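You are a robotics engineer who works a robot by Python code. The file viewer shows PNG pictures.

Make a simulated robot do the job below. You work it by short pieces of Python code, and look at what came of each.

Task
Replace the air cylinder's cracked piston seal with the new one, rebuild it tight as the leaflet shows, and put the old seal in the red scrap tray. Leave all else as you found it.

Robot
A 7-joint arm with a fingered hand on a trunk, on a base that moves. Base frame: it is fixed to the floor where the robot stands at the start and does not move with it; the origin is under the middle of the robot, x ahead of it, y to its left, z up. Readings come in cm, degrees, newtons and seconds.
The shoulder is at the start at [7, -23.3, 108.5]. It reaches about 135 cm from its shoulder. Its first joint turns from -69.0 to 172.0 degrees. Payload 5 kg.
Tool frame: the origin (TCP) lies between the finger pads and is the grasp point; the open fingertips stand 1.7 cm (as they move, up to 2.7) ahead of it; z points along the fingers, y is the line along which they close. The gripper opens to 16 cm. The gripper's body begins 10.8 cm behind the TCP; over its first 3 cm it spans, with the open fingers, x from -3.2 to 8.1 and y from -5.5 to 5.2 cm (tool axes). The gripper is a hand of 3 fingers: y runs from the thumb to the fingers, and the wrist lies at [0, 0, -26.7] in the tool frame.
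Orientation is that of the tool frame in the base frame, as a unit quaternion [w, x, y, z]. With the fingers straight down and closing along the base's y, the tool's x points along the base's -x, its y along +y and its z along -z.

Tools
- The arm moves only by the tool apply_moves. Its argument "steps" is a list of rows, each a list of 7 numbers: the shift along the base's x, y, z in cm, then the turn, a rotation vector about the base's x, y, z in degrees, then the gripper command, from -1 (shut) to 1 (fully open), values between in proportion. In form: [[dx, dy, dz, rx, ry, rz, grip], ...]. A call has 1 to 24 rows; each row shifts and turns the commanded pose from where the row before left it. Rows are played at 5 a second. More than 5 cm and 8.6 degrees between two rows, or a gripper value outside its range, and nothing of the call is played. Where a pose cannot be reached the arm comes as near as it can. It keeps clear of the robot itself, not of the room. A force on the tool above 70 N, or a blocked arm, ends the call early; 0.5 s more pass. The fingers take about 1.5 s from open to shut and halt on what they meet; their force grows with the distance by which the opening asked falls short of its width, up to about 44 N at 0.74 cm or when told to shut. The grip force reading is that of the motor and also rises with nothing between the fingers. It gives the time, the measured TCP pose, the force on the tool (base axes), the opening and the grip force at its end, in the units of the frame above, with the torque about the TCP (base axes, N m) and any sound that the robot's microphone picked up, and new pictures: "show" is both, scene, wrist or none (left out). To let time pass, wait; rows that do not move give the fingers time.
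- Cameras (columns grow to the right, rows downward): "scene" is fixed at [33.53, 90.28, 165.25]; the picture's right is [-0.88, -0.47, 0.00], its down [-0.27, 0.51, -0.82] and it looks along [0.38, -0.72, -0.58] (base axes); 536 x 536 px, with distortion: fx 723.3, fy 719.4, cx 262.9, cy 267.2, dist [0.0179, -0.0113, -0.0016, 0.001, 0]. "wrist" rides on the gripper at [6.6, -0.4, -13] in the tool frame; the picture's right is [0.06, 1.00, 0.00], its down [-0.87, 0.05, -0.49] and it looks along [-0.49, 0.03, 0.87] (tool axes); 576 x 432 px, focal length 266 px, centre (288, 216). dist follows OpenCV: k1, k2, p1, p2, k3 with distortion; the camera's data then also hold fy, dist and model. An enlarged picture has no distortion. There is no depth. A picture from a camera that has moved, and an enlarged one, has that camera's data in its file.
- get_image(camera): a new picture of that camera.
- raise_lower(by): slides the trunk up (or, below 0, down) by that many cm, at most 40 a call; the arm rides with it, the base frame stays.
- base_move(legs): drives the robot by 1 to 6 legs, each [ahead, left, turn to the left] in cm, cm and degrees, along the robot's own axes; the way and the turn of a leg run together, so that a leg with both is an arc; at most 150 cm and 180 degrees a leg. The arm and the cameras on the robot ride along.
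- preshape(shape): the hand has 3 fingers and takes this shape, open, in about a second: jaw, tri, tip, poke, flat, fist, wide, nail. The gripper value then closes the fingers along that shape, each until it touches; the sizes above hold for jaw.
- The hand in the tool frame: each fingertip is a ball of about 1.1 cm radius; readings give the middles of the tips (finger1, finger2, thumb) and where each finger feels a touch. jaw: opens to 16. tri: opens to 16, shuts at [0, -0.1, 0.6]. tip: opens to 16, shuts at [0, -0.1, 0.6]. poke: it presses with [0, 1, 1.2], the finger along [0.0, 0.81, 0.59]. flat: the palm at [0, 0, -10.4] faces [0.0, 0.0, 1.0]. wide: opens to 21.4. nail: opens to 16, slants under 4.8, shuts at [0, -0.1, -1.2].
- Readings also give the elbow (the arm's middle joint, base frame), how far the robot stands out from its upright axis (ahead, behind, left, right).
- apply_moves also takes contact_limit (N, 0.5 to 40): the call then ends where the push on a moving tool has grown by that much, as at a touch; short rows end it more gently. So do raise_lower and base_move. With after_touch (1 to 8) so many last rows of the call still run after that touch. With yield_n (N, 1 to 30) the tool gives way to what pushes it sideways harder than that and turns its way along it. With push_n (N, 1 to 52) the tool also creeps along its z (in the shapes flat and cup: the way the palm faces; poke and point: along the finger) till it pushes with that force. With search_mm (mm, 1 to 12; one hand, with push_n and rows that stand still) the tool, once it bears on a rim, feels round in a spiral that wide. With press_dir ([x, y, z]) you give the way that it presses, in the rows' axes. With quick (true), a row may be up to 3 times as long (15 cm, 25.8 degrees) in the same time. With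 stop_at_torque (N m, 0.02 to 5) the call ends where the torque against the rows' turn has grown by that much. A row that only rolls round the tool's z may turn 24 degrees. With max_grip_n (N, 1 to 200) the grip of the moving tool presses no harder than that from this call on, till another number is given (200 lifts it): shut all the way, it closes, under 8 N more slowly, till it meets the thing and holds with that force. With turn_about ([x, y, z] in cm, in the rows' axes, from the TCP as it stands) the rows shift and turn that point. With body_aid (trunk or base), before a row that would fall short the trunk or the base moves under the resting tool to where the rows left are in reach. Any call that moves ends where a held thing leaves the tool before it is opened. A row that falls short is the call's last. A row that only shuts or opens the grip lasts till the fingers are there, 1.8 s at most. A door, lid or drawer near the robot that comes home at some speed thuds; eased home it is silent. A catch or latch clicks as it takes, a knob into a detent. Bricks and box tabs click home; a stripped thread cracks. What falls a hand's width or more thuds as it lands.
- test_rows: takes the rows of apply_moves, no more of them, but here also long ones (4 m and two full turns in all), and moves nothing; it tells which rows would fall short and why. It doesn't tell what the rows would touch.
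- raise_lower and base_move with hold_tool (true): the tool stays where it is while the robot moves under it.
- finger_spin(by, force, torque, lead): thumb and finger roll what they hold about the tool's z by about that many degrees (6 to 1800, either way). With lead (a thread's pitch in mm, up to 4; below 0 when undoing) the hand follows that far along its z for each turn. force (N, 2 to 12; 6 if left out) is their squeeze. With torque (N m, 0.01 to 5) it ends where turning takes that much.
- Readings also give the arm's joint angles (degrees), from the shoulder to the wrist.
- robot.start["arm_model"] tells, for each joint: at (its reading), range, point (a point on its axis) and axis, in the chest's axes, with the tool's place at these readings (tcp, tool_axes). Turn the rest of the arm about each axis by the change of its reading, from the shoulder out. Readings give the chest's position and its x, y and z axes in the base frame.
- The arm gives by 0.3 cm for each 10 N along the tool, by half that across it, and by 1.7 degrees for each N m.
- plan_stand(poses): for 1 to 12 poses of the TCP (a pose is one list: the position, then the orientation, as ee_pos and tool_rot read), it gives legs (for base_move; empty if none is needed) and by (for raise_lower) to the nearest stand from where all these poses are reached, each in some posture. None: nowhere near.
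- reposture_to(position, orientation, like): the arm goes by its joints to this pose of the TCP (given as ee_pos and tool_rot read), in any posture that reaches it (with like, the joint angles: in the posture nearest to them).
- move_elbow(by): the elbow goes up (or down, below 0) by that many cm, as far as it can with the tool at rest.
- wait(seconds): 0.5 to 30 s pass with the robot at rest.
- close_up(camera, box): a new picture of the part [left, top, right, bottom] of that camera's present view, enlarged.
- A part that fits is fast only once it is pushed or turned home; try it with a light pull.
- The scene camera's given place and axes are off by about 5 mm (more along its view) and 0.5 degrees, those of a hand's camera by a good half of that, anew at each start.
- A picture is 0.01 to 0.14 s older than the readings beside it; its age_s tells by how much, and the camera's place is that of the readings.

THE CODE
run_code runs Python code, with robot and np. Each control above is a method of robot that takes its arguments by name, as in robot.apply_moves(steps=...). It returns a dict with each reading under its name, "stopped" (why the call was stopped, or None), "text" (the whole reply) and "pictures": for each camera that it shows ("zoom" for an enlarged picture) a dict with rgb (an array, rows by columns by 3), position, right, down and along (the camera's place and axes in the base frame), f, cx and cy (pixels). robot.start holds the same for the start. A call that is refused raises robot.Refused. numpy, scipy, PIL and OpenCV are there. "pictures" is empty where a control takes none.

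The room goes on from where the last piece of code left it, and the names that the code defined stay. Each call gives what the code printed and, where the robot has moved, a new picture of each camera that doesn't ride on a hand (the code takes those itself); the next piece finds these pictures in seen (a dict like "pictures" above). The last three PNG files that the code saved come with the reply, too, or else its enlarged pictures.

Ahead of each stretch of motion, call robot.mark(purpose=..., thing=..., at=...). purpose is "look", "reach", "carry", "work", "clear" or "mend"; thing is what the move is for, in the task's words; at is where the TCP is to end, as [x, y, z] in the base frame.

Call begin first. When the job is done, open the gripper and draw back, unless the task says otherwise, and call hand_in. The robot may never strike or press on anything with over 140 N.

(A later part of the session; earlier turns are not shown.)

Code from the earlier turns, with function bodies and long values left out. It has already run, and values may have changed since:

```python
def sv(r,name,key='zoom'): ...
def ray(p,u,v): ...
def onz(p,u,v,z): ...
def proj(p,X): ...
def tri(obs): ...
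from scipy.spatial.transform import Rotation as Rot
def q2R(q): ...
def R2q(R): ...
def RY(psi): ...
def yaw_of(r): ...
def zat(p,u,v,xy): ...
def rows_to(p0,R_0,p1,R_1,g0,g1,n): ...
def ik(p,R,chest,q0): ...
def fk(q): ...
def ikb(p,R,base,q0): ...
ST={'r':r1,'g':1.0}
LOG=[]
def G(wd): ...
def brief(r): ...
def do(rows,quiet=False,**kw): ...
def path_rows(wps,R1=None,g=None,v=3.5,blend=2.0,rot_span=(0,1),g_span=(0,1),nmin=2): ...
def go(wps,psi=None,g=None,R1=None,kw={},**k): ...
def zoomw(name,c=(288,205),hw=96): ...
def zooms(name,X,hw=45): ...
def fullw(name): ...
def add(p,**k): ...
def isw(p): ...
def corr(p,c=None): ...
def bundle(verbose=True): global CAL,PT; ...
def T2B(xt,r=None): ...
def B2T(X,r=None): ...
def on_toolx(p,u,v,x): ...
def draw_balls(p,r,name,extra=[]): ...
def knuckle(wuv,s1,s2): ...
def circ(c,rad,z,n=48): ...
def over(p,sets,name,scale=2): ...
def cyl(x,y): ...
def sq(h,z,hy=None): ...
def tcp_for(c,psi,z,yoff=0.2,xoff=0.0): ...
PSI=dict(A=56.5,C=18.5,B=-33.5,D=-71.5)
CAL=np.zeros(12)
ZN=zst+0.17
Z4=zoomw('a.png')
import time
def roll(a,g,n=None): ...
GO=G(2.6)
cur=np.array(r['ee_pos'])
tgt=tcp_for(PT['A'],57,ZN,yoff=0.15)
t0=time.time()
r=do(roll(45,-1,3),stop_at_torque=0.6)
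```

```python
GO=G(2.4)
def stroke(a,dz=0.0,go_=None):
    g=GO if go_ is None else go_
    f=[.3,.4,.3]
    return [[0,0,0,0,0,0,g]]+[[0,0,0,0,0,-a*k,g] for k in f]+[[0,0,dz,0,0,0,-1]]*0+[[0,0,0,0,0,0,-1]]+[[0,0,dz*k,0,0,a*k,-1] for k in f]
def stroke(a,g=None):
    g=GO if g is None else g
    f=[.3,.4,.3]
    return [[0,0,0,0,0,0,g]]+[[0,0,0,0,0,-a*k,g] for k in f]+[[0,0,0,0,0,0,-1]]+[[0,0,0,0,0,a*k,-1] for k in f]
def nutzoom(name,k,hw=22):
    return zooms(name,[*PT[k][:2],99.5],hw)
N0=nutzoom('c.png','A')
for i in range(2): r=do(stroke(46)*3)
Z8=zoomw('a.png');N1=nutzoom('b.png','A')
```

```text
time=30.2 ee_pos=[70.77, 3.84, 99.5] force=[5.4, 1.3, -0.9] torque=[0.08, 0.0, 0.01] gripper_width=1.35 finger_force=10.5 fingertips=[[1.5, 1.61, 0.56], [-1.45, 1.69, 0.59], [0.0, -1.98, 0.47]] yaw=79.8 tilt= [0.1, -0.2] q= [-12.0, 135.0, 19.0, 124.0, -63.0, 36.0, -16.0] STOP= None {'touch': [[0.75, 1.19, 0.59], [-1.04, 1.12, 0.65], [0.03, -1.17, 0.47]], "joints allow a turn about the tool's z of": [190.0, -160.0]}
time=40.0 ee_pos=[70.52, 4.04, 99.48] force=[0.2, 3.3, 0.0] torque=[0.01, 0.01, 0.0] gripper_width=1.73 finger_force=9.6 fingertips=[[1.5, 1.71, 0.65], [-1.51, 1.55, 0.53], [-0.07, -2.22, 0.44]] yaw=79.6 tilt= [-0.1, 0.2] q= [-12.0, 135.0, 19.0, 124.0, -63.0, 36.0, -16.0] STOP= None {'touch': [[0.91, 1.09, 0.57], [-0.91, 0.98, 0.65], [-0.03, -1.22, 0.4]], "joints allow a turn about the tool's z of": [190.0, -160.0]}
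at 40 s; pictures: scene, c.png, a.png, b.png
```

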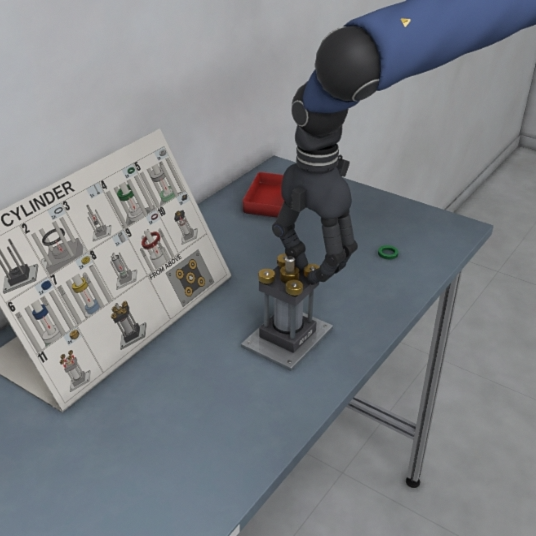

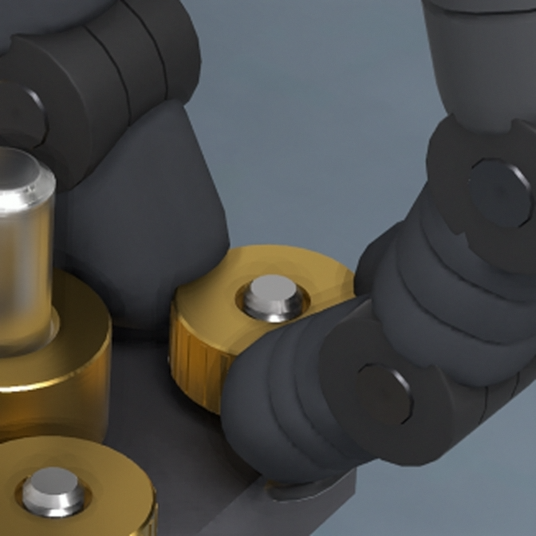

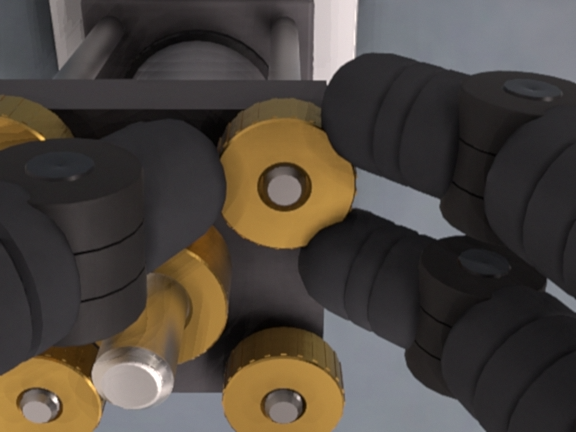

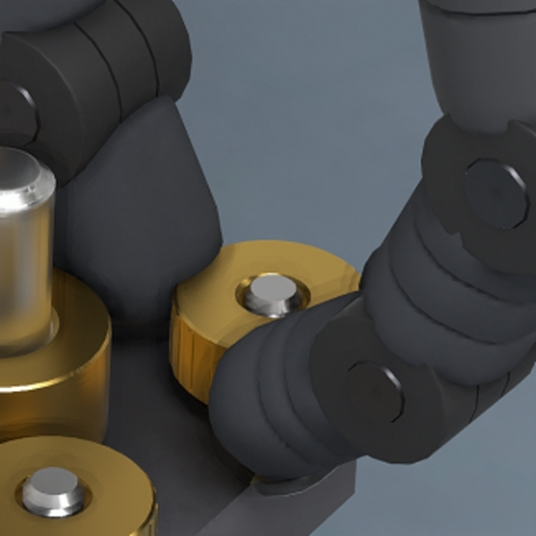

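```python
GC=G(1.35);GO=G(2.4)
def stroke(a,gc=None,g=None):
    g=GO if g is None else g;gc=GC if gc is None else gc
    s=np.sign(a);e=0.5*s;b=a-e
    f=[.3,.42,.28]
    return [[0,0,0,0,0,e,g]]+[[0,0,0,0,0,-a*k,g] for k in f]+[[0,0,0,0,0,-e,gc]]+[[0,0,0,0,0,a*k,gc] for k in f]
def strokes(k,n,a,zt,psi_end,pull=0.0,yoff=0.15,**kw):
    # hand is at the end of a stroke; first row also re-centres it
    r=ST['r'];d=tcp_for(PT[k],PSI[k],zt,yoff=yoff)-np.array(r['ee_pos']);dpsi=(psi_end-yaw_of(r)+180)%360-180
    rows=[list(x) for i in range(n) for x in stroke(a)]
    rows[0][:3]=d;rows[0][5]+=float(np.clip(dpsi,-3,3))
    return do(rows,**kw)
def nut_top(k,name='b.png'):
    p=nutzoom(name,k);im=p['rgb'].astype(float);q=corr(p)
    gold=(im[...,0]-im[...,2])>35
    c=proj(q,[*PT[k][:2],99.1])[0];u=int(c[0]);col=gold[:,u-12:u+13].mean(1)>.5
    return p,col
r=strokes('A',3,46,ZN+0.05,80,max_grip_n=14)
r=strokes('A',3,46,ZN+0.08,80)
r=do([[0,0,.15,0,0,0,GC],[0,0,0,0,0,0,GC],[0,0,0,0,0,0,GC]])
Z8=zoomw('a.png');N2=nutzoom('b.png','A')
```

```text
time=45.3 ee_pos=[70.76, 3.72, 99.43] force=[4.5, 0.9, 0.2] torque=[0.01, -0.03, -0.06] gripper_width=1.5 finger_force=10.3 fingertips=[[1.47, 1.5, 0.45], [-1.46, 1.92, 0.58], [-0.02, -1.94, 0.52]] yaw=80.0 tilt= [-0.2, -0.1] q= [-12.0, 135.0, 19.0, 124.0, -63.0, 36.0, -17.0] STOP= None {'touch': [[0.83, 1.01, 0.49], [-1.1, 1.16, 0.59], [-0.12, -0.9, 0.47]], "joints allow a turn about the tool's z of": [190.0, -150.0]}
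time=50.6 ee_pos=[70.52, 3.62, 99.64] force=[4.4, 2.1, -0.4] torque=[0.0, 0.0, -0.04] gripper_width=2.02 finger_force=13.7 fingertips=[[1.48, 1.36, 0.37], [-1.45, 1.7, 0.54], [0.02, -2.11, 0.38]] yaw=80.0 tilt= [0.1, -0.1] q= [-12.0, 135.0, 19.0, 124.0, -64.0, 36.0, -17.0] STOP= None {'touch': [[0.74, 0.81, 0.38], [-1.07, 1.15, 0.52], [-0.19, -1.28, 0.38]], "joints allow a turn about the tool's z of": [190.0, -150.0]}
time=51.3 ee_pos=[70.59, 3.66, 99.59] force=[5.4, 1.0, 0.1] torque=[0.01, -0.04, -0.03] gripper_width=1.78 finger_force=13.5 fingertips=[[1.47, 1.33, 0.47], [-1.5, 1.71, 0.57], [0.02, -2.11, 0.38]] yaw=80.0 tilt= [0.1, -0.1] q= [-12.0, 135.0, 19.0, 124.0, -64.0, 36.0, -17.0] STOP= None {'mean force': [5.0, 0.93, 0.0], 'touch': [[0.89, 0.68, 0.49], [-0.95, 1.13, 0.65], [-0.22, -1.21, 0.49]], "joints allow a turn about the tool's z of": [190.0, -150.0]}
at 51 s; pictures: scene, a.png, b.png
```

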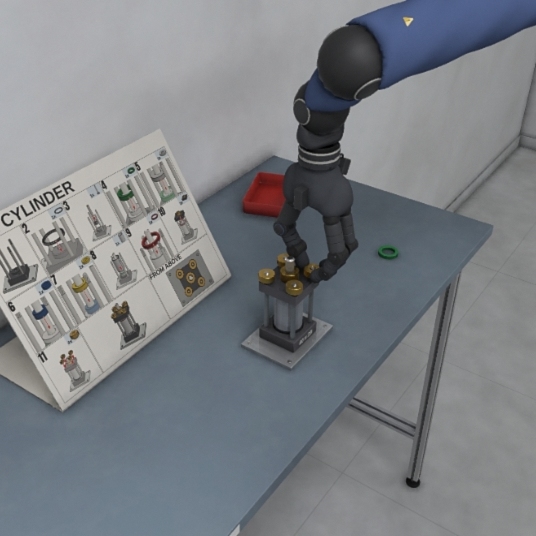

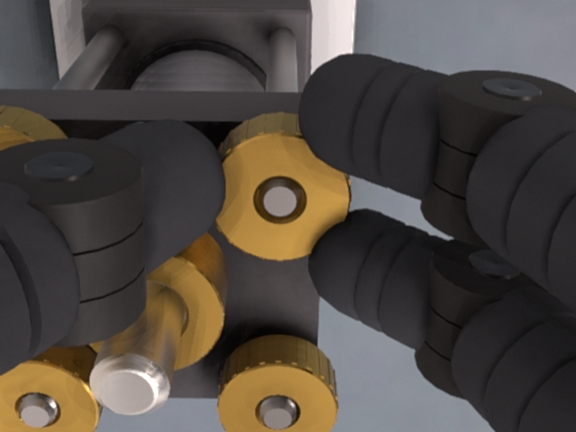

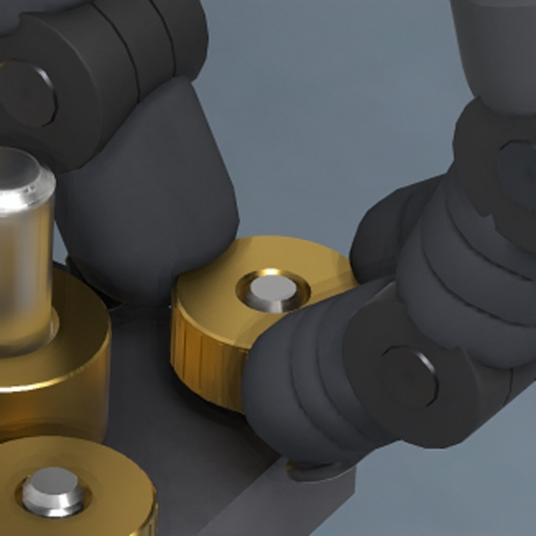

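```python
from scipy import ndimage as ndi
def goldmask(im):
    im=im.astype(float);return ((im[...,0]-im[...,2])>28)&(im[...,0]>im[...,1])
def nut_h(k,name='b.png'):
    p=nutzoom(name,k);q=corr(p);g=goldmask(p['rgb'])
    zs_=np.arange(98.8,101.6,0.004);d=PT[k][:2]-q['position'][:2];d/=np.linalg.norm(d)
    far=np.c_[np.tile(PT[k][:2]+1.3*d,(len(zs_),1)),zs_];uv=proj(q,far)
    gs=ndi.uniform_filter(g.astype(float),(1,15));val=ndi.map_coordinates(gs,[uv[:,1],uv[:,0]],order=1)
    i=np.where(val>.5)[0];return zs_[i[-1]] if len(i) else np.nan
def hole_tool(zt,name='a.png',guess=(0,0.15)):
    p=zoomw(name);q=corr(p);g=goldmask(p['rgb']);g=ndi.binary_opening(g,iterations=1)
    holes=ndi.binary_fill_holes(g)&~g;lab,n=ndi.label(holes);c=proj(q,T2B([guess[0],guess[1],zt]))[0];best=None
    for i in range(1,n+1):
        yy,xx=np.nonzero(lab==i)
        if len(xx)<250 or len(xx)>4000: continue
        m=np.array([(xx.max()+xx.min())/2,(yy.max()+yy.min())/2]);dd=np.linalg.norm(m-c)
        if dd<45 and (best is None or dd<best[0]): best=(dd,m)
    if best is None: return None
    o,d=ray(q,*best[1]);ot=B2T(o);dt=q2R(ST['r']['tool_rot']).inv().apply(d);return (ot+dt*(zt-ot[2])/dt[2])[:2]
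def touch_circle(r):
    t=r.get('touch')
    if t is None or any(x is None or len(x)!=3 for x in t) or len(t)<3: return None
    t=np.array(t,float)[:,:2];A=np.c_[2*t,np.ones(3)];s=np.linalg.solve(A,(t**2).sum(1));return np.r_[s[:2],np.sqrt(s[2]+s[:2]@s[:2])]
h=nut_h('A');print(h,hole_tool(ST['r']['ee_pos'][2]-99.35),touch_circle(ST['r']))
for rr in LOG[-7:]: print(touch_circle(rr))
```

```text
99.27200000000057 [-0.0792671   0.16624769] [-0.23436185  0.06938712  1.27946772]
[-0.05529459  0.19944346  1.27952797]
[-0.05136361  0.16576891  1.28327954]
[-0.10614279  0.1613656   1.33830834]
[0.05706545 0.09082618 1.31371445]
[-0.19383567  0.32798109  1.23019887]
[-0.34168537  0.03941024  1.32810083]
[-0.23436185  0.06938712  1.27946772]
at 51 s; pictures: b.png, a.png
```

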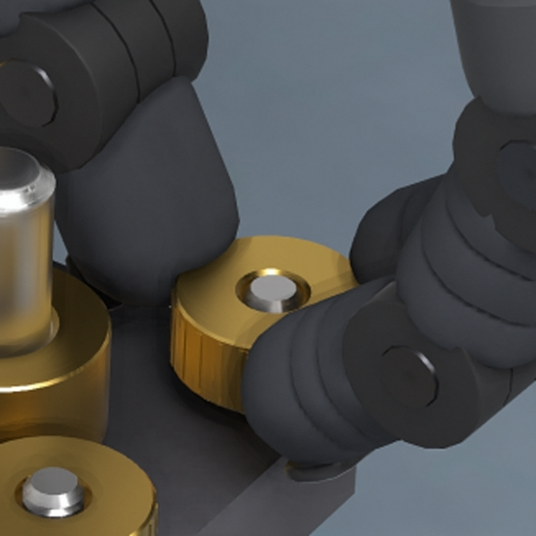

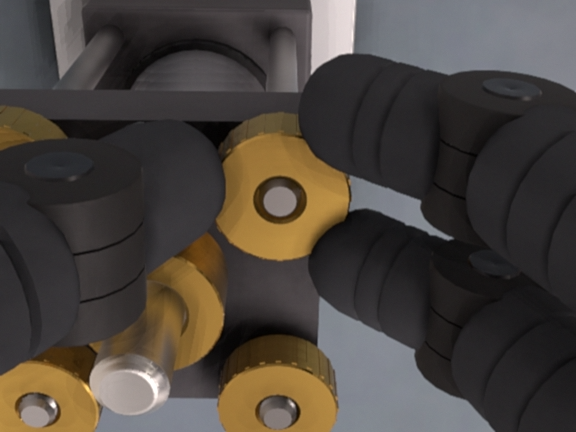

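```python
BIAS=np.array([0.14,0.10])
def nut_est(h):
    r=ST['r'];e=[]
    c=hole_tool(r['ee_pos'][2]-h,name='/tmp/x.png')
    if c is not None: e.append(c-BIAS)
    t=touch_circle(r)
    if t is not None and abs(t[2]-1.28)<.12: e.append(t[:2])
    return (np.mean(e,0) if e else None),e
def turn_nut(k,a,ncalls,h,nst=3,dz0=0.0,log=True,**kw):
    s=np.sign(a);psi_end=PSI[k]+a/2
    for i in range(ncalls):
        r=ST['r'];e,al=nut_est(h);want=np.array([-0.066*s,0.16])
        d=np.zeros(3)
        if e is not None:
            err=np.clip(e-want,-.25,.25)*0.6
            d=q2R(r['tool_rot']).apply([*err,0]);d[2]=0
        zerr=h+0.36+s*0.017-r['ee_pos'][2];d[2]=s*0.1*abs(a)*nst/360*.9+0.3*zerr+(dz0 if i==0 else 0)
        if i==0 and dz0: d[2]-=0.3*zerr
        dpsi=(psi_end-yaw_of(r)+180)%360-180
        rows=[list(x) for j in range(nst) for x in stroke(a)];rows[0][:3]=d;rows[0][5]+=float(np.clip(dpsi*.5,-2,2))
        r=do(rows,quiet=True,**kw);h2=nut_h(k,'/tmp/y.png')
        if log: print(f"t={r['time']} h={h2:.3f} z={r['ee_pos'][2]} F={r['force']} Tz={r['torque'][2]} w={r['gripper_width']} ff={r['finger_force']} yaw={yaw_of(r):.1f} est={np.round(al,2).tolist()} stop={r['stopped']}")
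        if r['stopped']: return h2
        if np.isfinite(h2) and abs(h2-h)<.2: h=h2
    return h
def pull(k,dz=.35):
    r=do([[0,0,dz/2,0,0,0,GC],[0,0,dz/2,0,0,0,GC],[0,0,0,0,0,0,GC],[0,0,0,0,0,0,GC]]);h=nut_h(k);print('after pull h=',h);return h
h=turn_nut('A',46,3,99.27)
h2=pull('A');Z8=zoomw('a.png')
```

```text
t=56.6 h=99.316 z=99.8 F=[4.1, -1.3, 2.1] Tz=0.01 w=1.68 ff=14.2 yaw=79.9 est=[[-0.26, 0.07], [-0.23, 0.07]] stop=None
t=61.7 h=99.348 z=99.85 F=[2.2, -1.5, 1.4] Tz=-0.01 w=1.95 ff=13.9 yaw=79.3 est=[[-0.31, 0.05], [-0.23, 0.09]] stop=None
t=67.0 h=99.384 z=99.89 F=[1.9, 0.3, 0.7] Tz=-0.02 w=1.96 ff=14.1 yaw=79.6 est=[[0.01, -0.04], [-0.02, 0.07]] stop=None
time=68.2 ee_pos=[70.57, 3.77, 100.46] force=[-2.7, 0.4, 7.4] torque=[-0.03, -0.08, 0.01] gripper_width=1.36 finger_force=6.6 fingertips=[[1.42, 1.2, 0.45], [-1.51, 1.41, 0.43], [0.05, -1.16, 0.11]] yaw=79.4 tilt= [-0.0, -0.3] q= [-12.0, 136.0, 20.0, 124.0, -64.0, 37.0, -16.0] STOP= None {'mean force': [-1.48, 0.26, 6.27], 'touch': [[0.93, 0.95, 1.44], [-0.92, 1.02, 1.38], [0.03, -1.23, 1.26]], "joints allow a turn about the tool's z of": [190.0, -150.0]}
after pull h= 99.32800000000064
at 68 s; pictures: scene, y.png, b.png, a.png
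```

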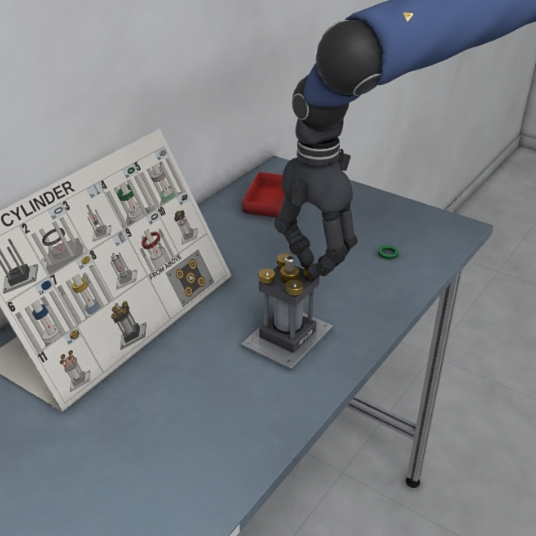

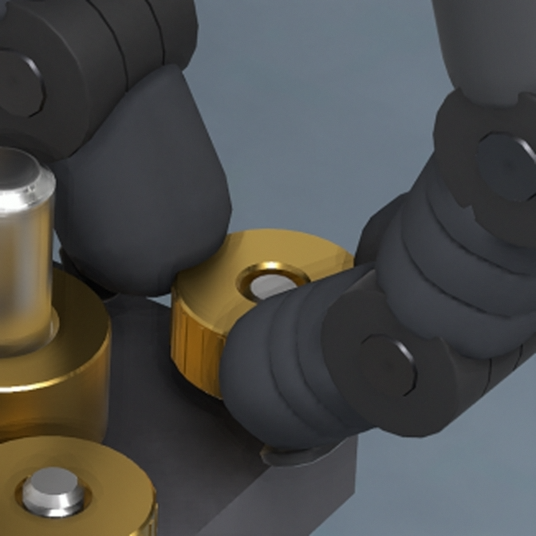

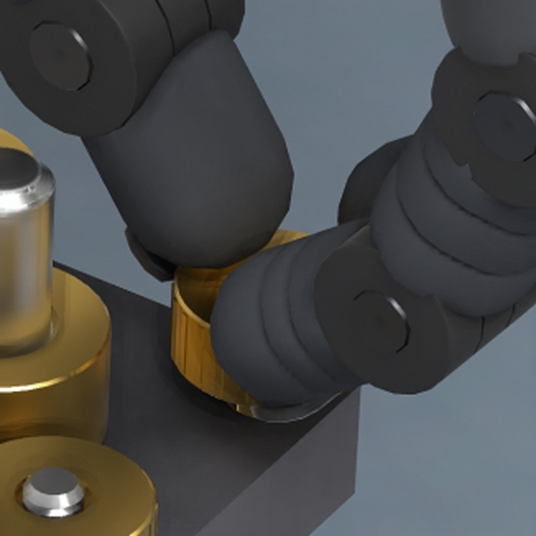

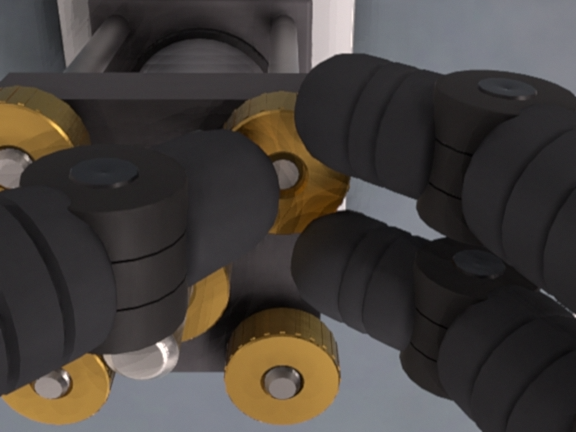

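```python
def zgrip(h): return max(99.46,h+0.08)
def turn_nut(k,a,ncalls,h,nst=3,log=True,zf=None,**kw):
    s=np.sign(a);psi_end=PSI[k]+a/2;zf=zf or zgrip
    for i in range(ncalls):
        r=ST['r'];e,al=nut_est(h);want=np.array([-0.066*s,0.16])
        d=np.zeros(3)
        if e is not None:
            err=np.clip(e-want,-.25,.25)*0.6
            d=q2R(r['tool_rot']).apply([*err,0]);d[2]=0
        d[2]=0.7*(zf(h+s*0.017)-r['ee_pos'][2])
        dpsi=(psi_end-yaw_of(r)+180)%360-180
        rows=[list(x) for j in range(nst) for x in stroke(a)];rows[0][:3]=d;rows[0][5]+=float(np.clip(dpsi*.5,-2,2))
        r=do(rows,quiet=True,**kw);h2=nut_h(k,'/tmp/y.png')
        if log: print(f"t={r['time']} h={h2:.3f} z={r['ee_pos'][2]} F={r['force']} Tz={r['torque'][2]} w={r['gripper_width']} ff={r['finger_force']} yaw={yaw_of(r):.1f} est={np.round(al,2).tolist()} stop={r['stopped']}")
        if r['stopped']: return h2
        if np.isfinite(h2) and abs(h2-h)<.2: h=h2
    return h
robot.mark(purpose='work',thing='first nut',at=list(tcp_for(PT['A'],57,99.5,.16)))
r=do([[0,0,0,0,0,0,GO],[0,0,-.5,0,0,0,GO],[0,0,-.42,0,0,0,GO]])
h=turn_nut('A',46,3,99.385)
h2=pull('A',.25);Z8=zoomw('a.png')
```

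```text
time=70.5 ee_pos=[70.77, 3.78, 99.37] force=[-1.1, -0.4, 1.8] torque=[-0.02, -0.08, -0.02] gripper_width=2.48 finger_force=0.0 fingertips=[[1.48, 2.21, 0.59], [-1.48, 2.24, 0.64], [-0.02, -2.4, 0.34]] yaw=79.4 tilt= [0.1, -0.2] q= [-12.0, 135.0, 19.0, 124.0, -63.0, 36.0, -16.0] STOP= None {'touch': [None, None, [-0.18, -2.77, 1.49]], "joints allow a turn about the tool's z of": [190.0, -160.0]}
t=75.7 h=99.428 z=99.43 F=[1.9, -3.0, 0.3] Tz=0.0 w=1.84 ff=14.3 yaw=79.7 est=[[-0.15, 0.2]] stop=None
t=80.9 h=99.464 z=99.4 F=[1.1, 2.6, -0.2] Tz=-0.05 w=1.78 ff=14.1 yaw=79.7 est=[[0.12, 0.12], [0.01, 0.14]] stop=None
t=86.5 h=99.560 z=99.42 F=[1.0, 0.5, -0.3] Tz=-0.02 w=1.59 ff=14.3 yaw=79.4 est=[[0.07, 0.02], [0.03, 0.19]] stop=None
time=87.4 ee_pos=[70.67, 3.7, 99.77] force=[1.4, 3.0, -0.8] torque=[0.04, -0.03, 0.0] gripper_width=1.58 finger_force=13.7 fingertips=[[1.55, 1.58, 0.49], [-1.51, 1.9, 0.6], [0.04, -2.0, 0.41]] yaw=79.4 tilt= [-0.1, -0.1] q= [-12.0, 135.0, 19.0, 124.0, -63.0, 36.0, -16.0] STOP= None {'mean force': [1.93, 2.0, -0.6], 'touch': [[0.88, 1.02, 0.44], [-1.01, 1.07, 0.66], [-0.1, -0.97, 0.48]], "joints allow a turn about the tool's z of": [190.0, -150.0]}
after pull h= 99.77200000000119
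at 87 s; pictures: scene, y.png, b.png, a.png
```

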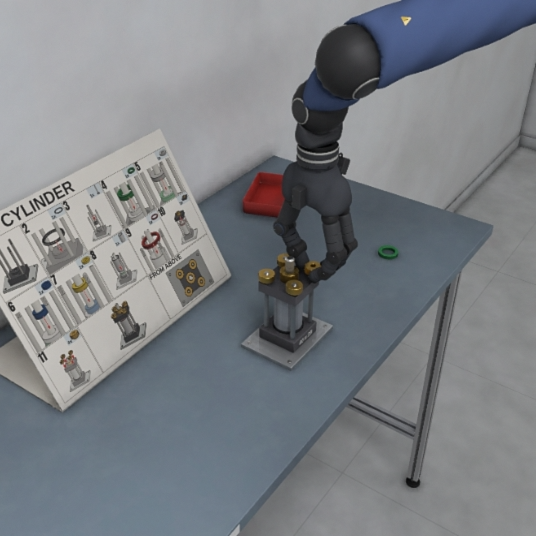

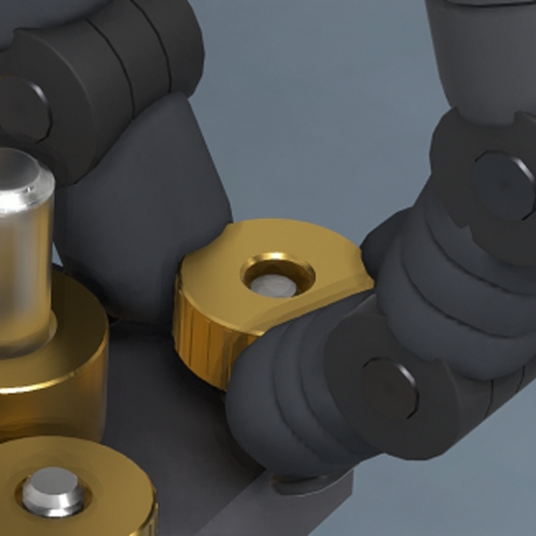

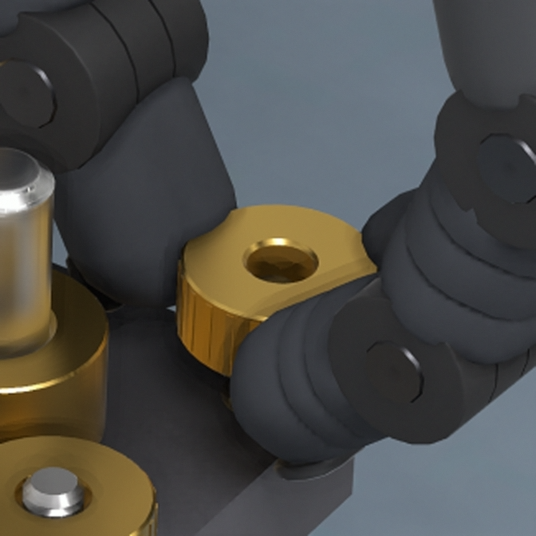

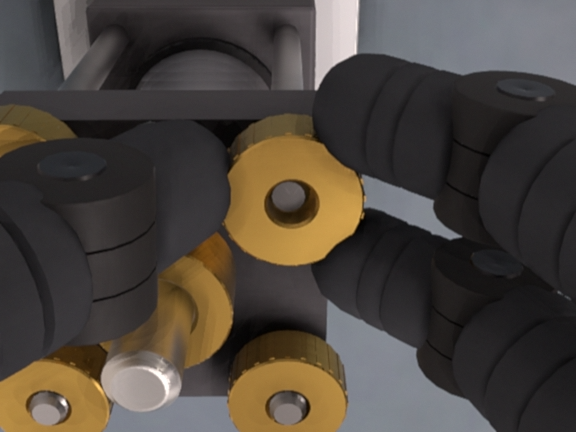

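```python
SPOT=dict(A=(68,-8),C=(77,-11),B=(70,-16),D=(83,-17))
p=np.array(ST['r']['ee_pos'])
robot.mark(purpose='carry',thing='first nut',at=[68,-8,87.1])
r=do([[0,0,.4,0,0,0,GC],[0,0,.6,0,0,0,GC],[0,0,.7,0,0,0,GC]],kw=None) if False else do([[0,0,.4,0,0,0,GC],[0,0,.6,0,0,0,GC],[0,0,.7,0,0,0,GC]],contact_limit=8)
Z8=zoomw('a.png');zs=zooms('b.png',T2B([0,0,0]),40)
```

```text
time=88.6 ee_pos=[70.57, 3.56, 101.44] force=[0.3, -0.2, -0.5] torque=[0.0, 0.03, -0.04] gripper_width=1.59 finger_force=13.1 fingertips=[[1.55, 1.58, 0.49], [-1.51, 1.9, 0.6], [0.04, -2.0, 0.41]] yaw=79.4 tilt= [-0.2, -0.1] q= [-10.0, 136.0, 19.0, 123.0, -64.0, 38.0, -17.0] STOP= None {'touch': [[0.91, 1.08, 0.4], [-0.99, 1.14, 0.57], [-0.14, -1.08, 0.5]], "joints allow a turn about the tool's z of": [190.0, -150.0]}
at 89 s; pictures: scene, a.png, b.png
```

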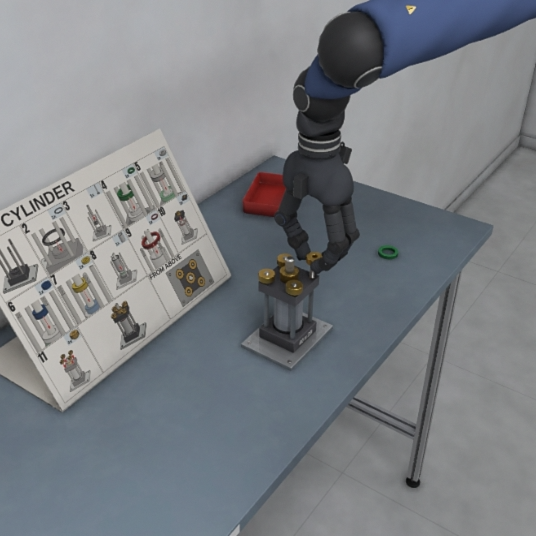

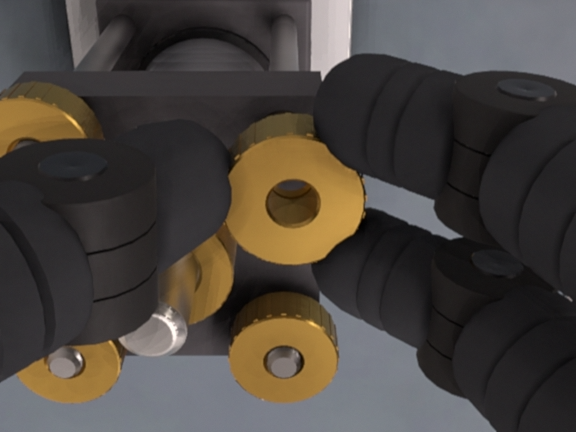

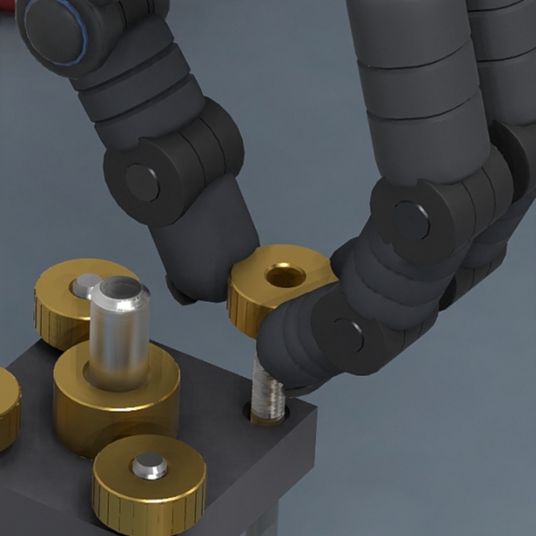

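```python
r=go([[70.2,2.5,103],[68.5,-6,102],[68,-8,95],[68,-8,88.0]],blend=4,v=3.5)
r=do([[0,0,-.3,0,0,0,GC]]*6,contact_limit=2.5)
Z8=zoomw('a.png');zs=zooms('b.png',T2B([0,0,0]),40)
```

```text
time=90.5 ee_pos=[68.04, -7.23, 95.93] force=[0.6, -0.3, 0.4] torque=[-0.01, 0.02, 0.04] gripper_width=1.35 finger_force=0.1 fingertips=[[1.49, 1.75, 0.67], [-1.52, 1.71, 0.63], [0.01, -1.88, 0.54]] yaw=79.3 tilt= [-0.3, 0.0] q= [-4.0, 128.0, 6.0, 124.0, -68.0, 31.0, -29.0] STOP= stopped in row 8: the held thing left the tool; the commanded pose is now the measured one {"joints allow a turn about the tool's z of": [200.0, -140.0], 'heard': 'thud', 'stopped in row 8': 'the held thing left the tool; the commanded pose is now the measured one'}
time=92.2 ee_pos=[68.07, -7.25, 93.93] force=[0.4, -0.9, 0.2] torque=[0.0, 0.01, -0.01] gripper_width=1.36 finger_force=0.1 fingertips=[[1.49, 1.75, 0.67], [-1.52, 1.71, 0.63], [0.01, -1.88, 0.54]] yaw=79.4 tilt= [-0.4, 0.1] q= [-5.0, 127.0, 6.0, 124.0, -68.0, 29.0, -28.0] STOP= None {"joints allow a turn about the tool's z of": [200.0, -140.0]}
at 92 s; pictures: scene, a.png, b.png
```

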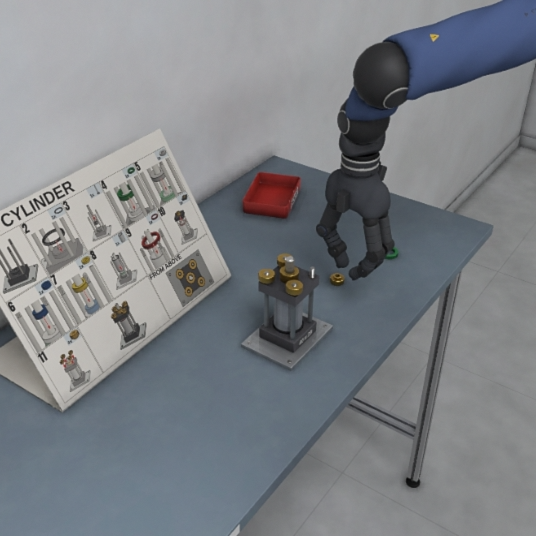

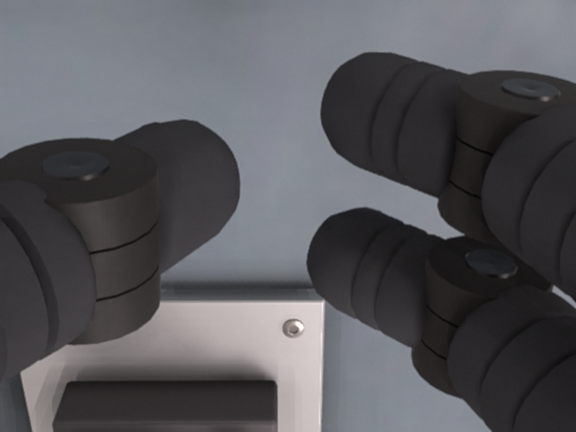

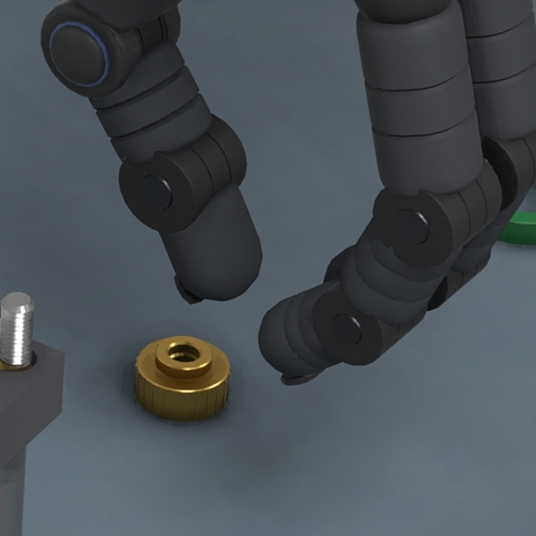

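```python
F9=fullw('a.png')
zn=zooms('b.png',[72,-10,86],25)
zh=zooms('c.png',T2B([0,0,-7]),75)
print(onz(corr(zs),183,352,86.8))
```

```text
[ 72.22982181 -12.42941512  86.8       ]
at 92 s; pictures: a.png, b.png, c.png
```

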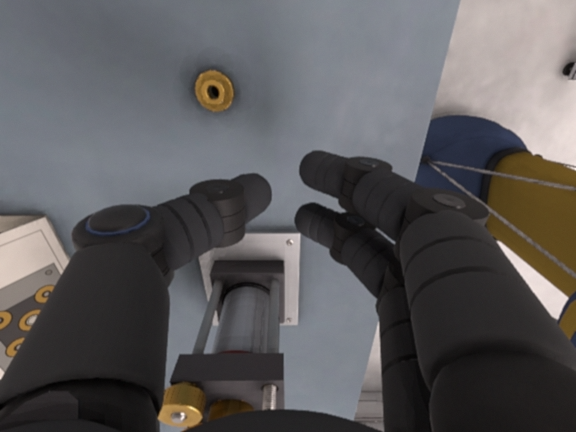

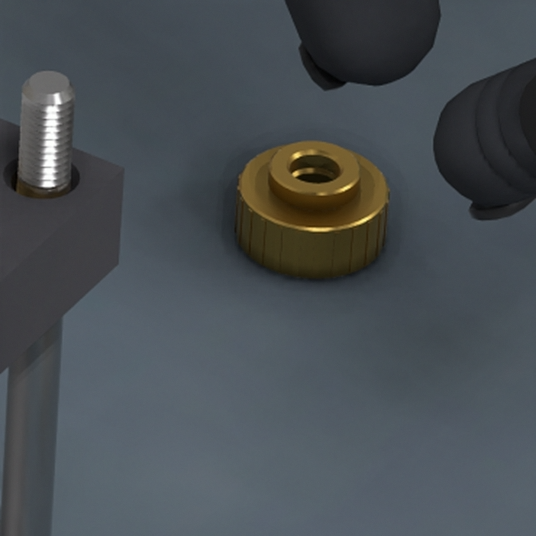

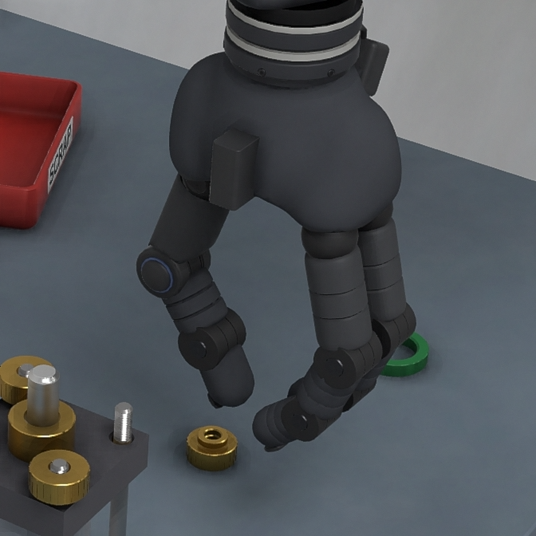

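```python
r9=ST['r'];Z9=zoomw('a.png',c=(214,91),hw=48)
def s_toolx(p,u,v,x,r):
    o,d=ray(corr(p),u,v);ot=B2T(o,r);dt=q2R(r['tool_rot']).inv().apply(d);return (ot+dt*(x-ot[0])/dt[0]).round(2)
for n,(u,v,x) in dict(thDIP=(200,348,-1.2),thPIP=(155,274,-1.4),f2DIP=(298,421,-2.5),f2PIP=(334,368,-2.65),f2MCP=(330,240,-1.5),boxb=(222,208,-3.3),boxt=(222,142,-3.3),thnail=(215,408,0),f2nail=(270,451,-1.5)).items(): print(n,s_toolx(zh,u,v,x,r9))
print(s_toolx(zn,335,89,0,r9),s_toolx(zn,305,50,0,r9),s_toolx(zn,472,213,-1.5,r9),s_toolx(zn,525,203,-1.5,r9))
def tiltR(psi,beta,gam=22):
    # lean the hand so that the gap between thumb and finger2 faces down
    az=np.radians(psi-gam);ax=np.array([-np.sin(az),np.cos(az),0])
    return Rot.from_rotvec(ax*beta,degrees=True)*RY(psi)
p0=np.array(r9['ee_pos']);Ra=q2R(r9['tool_rot'])
for psi in [172,187,202,-68,-100]:
    d=psi-79.4
    rows=[[4,-5,-3,0,0,d/2,GC],[0,0,-3.8,0,0,d/2,GC]]
    dv=(tiltR(psi,75)*RY(psi).inv()).as_rotvec(degrees=True)
    rows+=[[0,-.8,0,*(dv/5),GC]]*5
    print(psi,tiltR(psi,75).apply([0,0,1]).round(2),robot.test_rows(steps=[[float(x) for x in a] for a in rows])['text'])
```

```text
thDIP [-1.2  -2.75 -2.16]
thPIP [-1.4  -5.43 -5.42]
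f2DIP [-2.5   3.68 -1.4 ]
f2PIP [-2.65  5.36 -5.18]
f2MCP [ -1.5    3.88 -10.89]
boxb [ -3.3   -0.78 -11.68]
boxt [ -3.3   -1.03 -14.99]
thnail [ 0.   -2.4   1.87]
f2nail [-1.5   1.76  1.77]
[ 0.   -2.14  1.78] [ 0.   -2.77  1.27] [-1.5   1.49  1.81] [-1.5   2.44  1.18]
172 [ 0.84 -0.48 -0.26] would fall short: row 6, 7 (row 6: joint 4 at its end (1 is at the shoulder); short by 0.4 cm and 8.0 degrees; the last pose is in reach with the trunk moved by 5.0 cm; with body_aid the robot looks for a place from which the rows are in reach)
fingertips at the last pose, as now bent (base frame): [[72.6, -17.7, 89.0], [71.4, -18.3, 86.3], [73.3, -14.9, 86.4]]
187 [ 0.93 -0.25 -0.26] would fall short: row 7 (row 7: joint 4, 7 at its end (1 is at the shoulder); short by 0.7 cm and 14.0 degrees; another posture of the arm reaches the last pose; with body_aid the robot looks for a place from which the rows are in reach)
fingertips at the last pose, as now bent (base frame): [[73.0, -17.6, 89.0], [72.0, -18.5, 86.3], [72.9, -14.7, 86.4]]
202 [ 0.97 -0.   -0.26] would fall short: row 6, 7 (row 6: joint 7 at its end (1 is at the shoulder); short by 0.5 cm and 9.0 degrees; another posture of the arm reaches the last pose; with body_aid the robot looks for a place from which the rows are in reach)
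fingertips at the last pose, as now bent (base frame): [[73.3, -17.3, 89.0], [72.5, -18.4, 86.3], [72.5, -14.5, 86.4]]
-68 [-0.    0.97 -0.26] every row is in reach
fingertips at the last pose, as now bent (base frame): [[73.2, -15.2, 89.0], [74.3, -15.9, 86.3], [70.4, -16.0, 86.4]]
-100 [ 0.51  0.82 -0.26] every row is in reach
fingertips at the last pose, as now bent (base frame): [[73.6, -15.9, 89.0], [74.2, -17.1, 86.3], [70.8, -15.1, 86.4]]
at 92 s; pictures: scene, a.png
```

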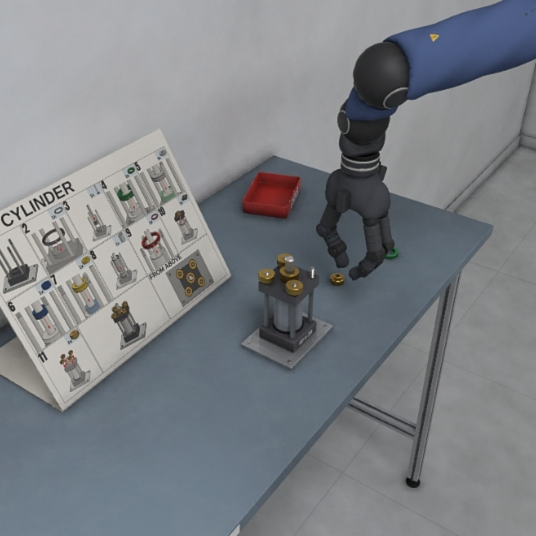

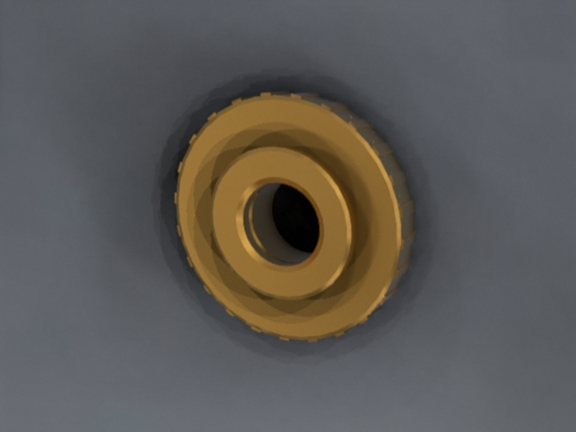

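```python
add(Z9,nA=(282,221));add(zn,nA=(314,166));bundle()
NA=PT['nA'];ZT=NA[2]-1.4
robot.mark(purpose='mend',thing='fallen nut',at=[NA[0],NA[1],ZT+1.8])
r=go([tcp_for(NA,-68,ZT+3.6,.16)],psi=-68,g=G(3.2))
Z10=zoomw('a.png');zs=zooms('b.png',T2B([0,0,1]),40)
print(B2T(NA))
```

```text
cal [-0.37  0.09  0.02 -0.6  -0.19  0.54  0.4   0.11  0.2  -0.05  0.3  -0.07] rms 0.43 max 1.0
  A [70.41  3.85 99.31] [0.04 0.06 0.13]
  B [71.12  9.   99.3 ] [0.05 0.07 0.12]
  C [76.25  8.3  99.26] [0.06 0.07 0.12]
  D [75.58  3.11 99.28] [0.06 0.06 0.14]
  nA [ 72.22 -12.61  86.69] [0.05 0.05 0.2 ]
  rod [ 73.35   6.06 101.58] [0.05 0.06 0.12]
  s1 [68.59  1.2  86.11] [0.06 0.07 0.17]
  s2 [76.57  0.23 85.6 ] [0.1  0.07 0.27]
  s4 [70.03 12.14 86.08] [0.06 0.09 0.15]
time=97.2 ee_pos=[72.07, -12.69, 89.04] force=[0.8, 0.2, 0.0] torque=[0.0, 0.0, 0.0] gripper_width=3.17 finger_force=0.0 fingertips=[[1.47, 2.64, 0.7], [-1.46, 2.64, 0.6], [-0.03, -2.84, 0.48]] yaw=-68.3 tilt= [-0.1, 0.1] q= [-10.0, 122.0, 5.0, 117.0, -69.0, 24.0, 112.0] STOP= None {"joints allow a turn about the tool's z of": [60.0, -290.0]}
[0.01292249 0.16600404 2.34879633]
at 97 s; pictures: scene, a.png, b.png
```

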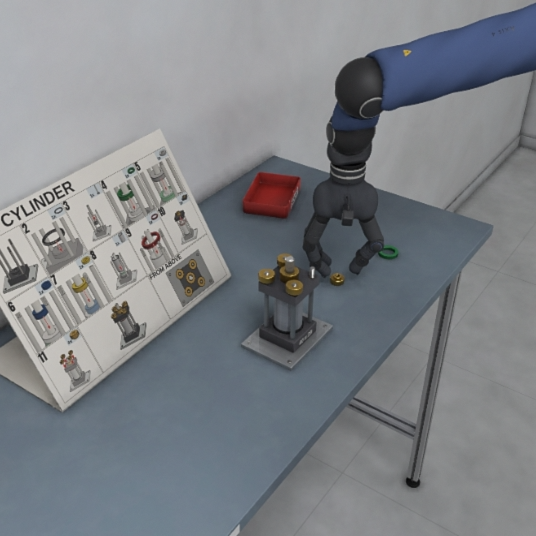

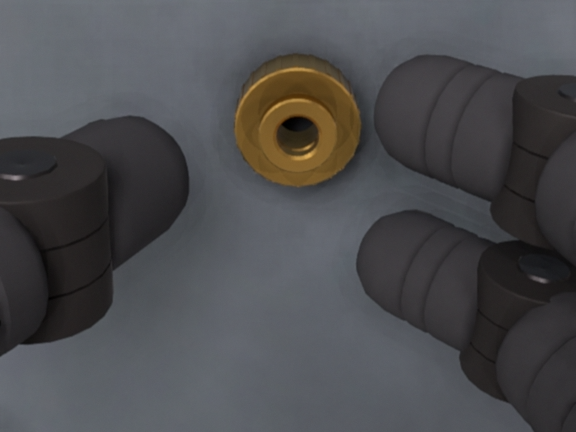

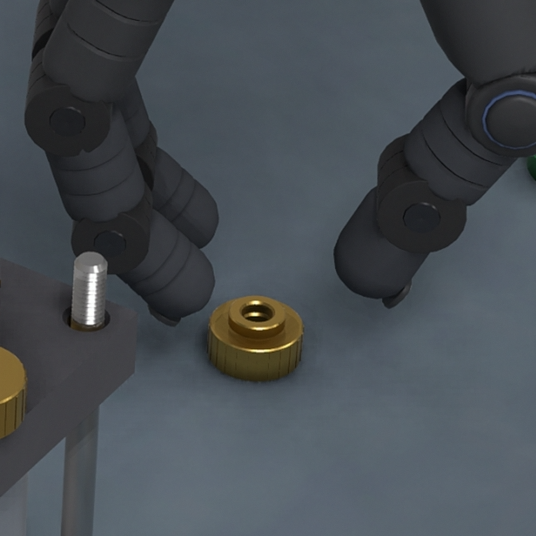

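```python
add(Z10,nA=(297.5,134));bundle(False);NA=PT['nA'];print(NA,CAL.round(2))
def pix_tool(p,u,v,zbase):
    X=onz(corr(p),u,v,zbase);return B2T(X,p['r'])
e=pix_tool(Z10,297.5,134,NA[2]);print(e)
d=q2R(ST['r']['tool_rot']).apply([e[0]-0.1,e[1]-0.26,0]);print(d)
g=ST['g']
r=do([[d[0]/2,d[1]/2,-.7,0,0,0,g],[d[0]/2,d[1]/2,-.6,0,0,0,g]]+[[0,0,-.2,0,0,0,g]]*7,contact_limit=3)
Z11=zoomw('a.png');zs=zooms('b.png',T2B([0,0,1]),30)
```

```text
[ 72.31184483 -12.50597146  86.28149055] [-0.41  0.04  0.12 -0.76 -0.27  0.49  0.39 -0.1   0.82  0.34  0.43  0.02]
[0.10680532 0.32976195 2.75832138]
[ 6.23031733e-02  3.21146781e-02 -6.71074419e-05]
time=99.4 ee_pos=[72.19, -12.73, 86.88] force=[-0.7, -0.2, 0.2] torque=[0.02, -0.04, -0.05] gripper_width=3.17 finger_force=0.0 fingertips=[[1.49, 2.64, 0.63], [-1.46, 2.64, 0.6], [-0.03, -2.84, 0.48]] yaw=-68.2 tilt= [-0.1, 0.1] q= [-12.0, 121.0, 5.0, 118.0, -68.0, 22.0, 113.0] STOP= stopped in row 8: the force on the tool changed by as much as was asked; the commanded pose now lies on the row's line, as far along as the tool got {"joints allow a turn about the tool's z of": [60.0, -290.0], 'stopped in row 8': "the force on the tool changed by as much as was asked; the commanded pose now lies on the row's line, as far along as the tool got"}
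at 99 s; pictures: scene, a.png, b.png
```

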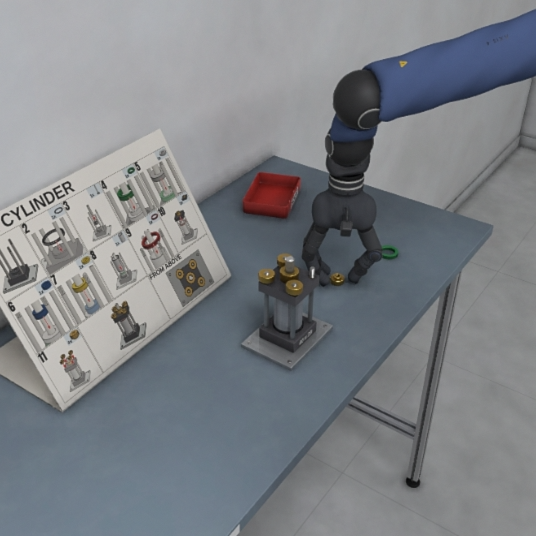

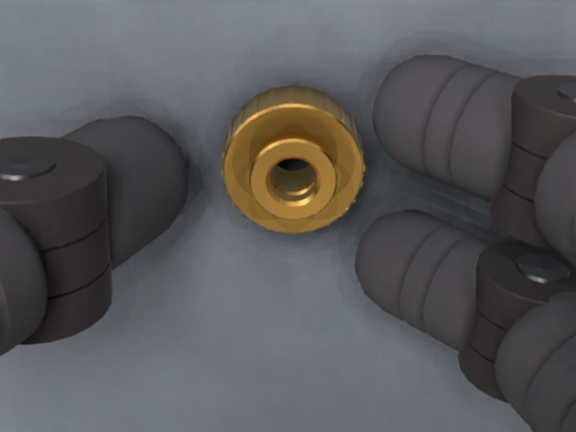

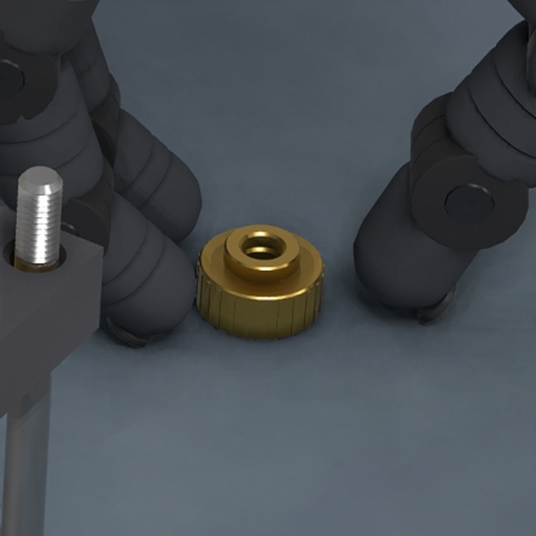

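```python
ZT=85.03
add(Z11,nA=(293,179));bundle(False);print(PT['nA'])
r=do([[0,0,0,0,0,0,-1]]*3,max_grip_n=5,push_n=3)
Z12=zoomw('a.png')
r=do([[0,0,.4,0,0,0,-1],[0,0,.6,0,0,0,-1]])
Z13=zoomw('b.png');zs=zooms('c.png',T2B([0,0,1]),30)
```

```text
[ 72.26706749 -12.54069356  86.55137136]
time=101.3 ee_pos=[72.24, -12.73, 86.88] force=[-0.2, 0.9, 5.3] torque=[0.06, 0.03, 0.01] gripper_width=1.34 finger_force=5.4 fingertips=[[1.5, 1.92, 0.72], [-1.51, 1.49, 0.53], [-0.05, -1.87, 0.49]] yaw=-68.2 tilt= [-0.1, 0.1] q= [-12.0, 121.0, 5.0, 118.0, -68.0, 22.0, 113.0] STOP= None {'mean force': [-0.26, -0.14, 2.68], 'touch': [[1.22, 1.31, 1.03], [-0.8, 1.09, 0.8], [0.09, -1.08, 0.9]], "joints allow a turn about the tool's z of": [60.0, -290.0]}
time=102.2 ee_pos=[72.23, -12.71, 87.64] force=[-0.1, -0.9, 0.8] torque=[0.0, 0.02, 0.0] gripper_width=1.15 finger_force=4.8 fingertips=[[1.54, 1.33, 0.42], [-1.5, 1.32, 0.42], [0.02, -1.45, 0.3]] yaw=-68.2 tilt= [-0.1, 0.1] q= [-11.0, 121.0, 5.0, 118.0, -68.0, 23.0, 112.0] STOP= None {'touch': [[0.84, 1.06, 1.68], None, [-0.08, -0.67, 1.29]], "joints allow a turn about the tool's z of": [60.0, -290.0]}
at 102 s; pictures: scene, a.png, b.png, c.png
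```

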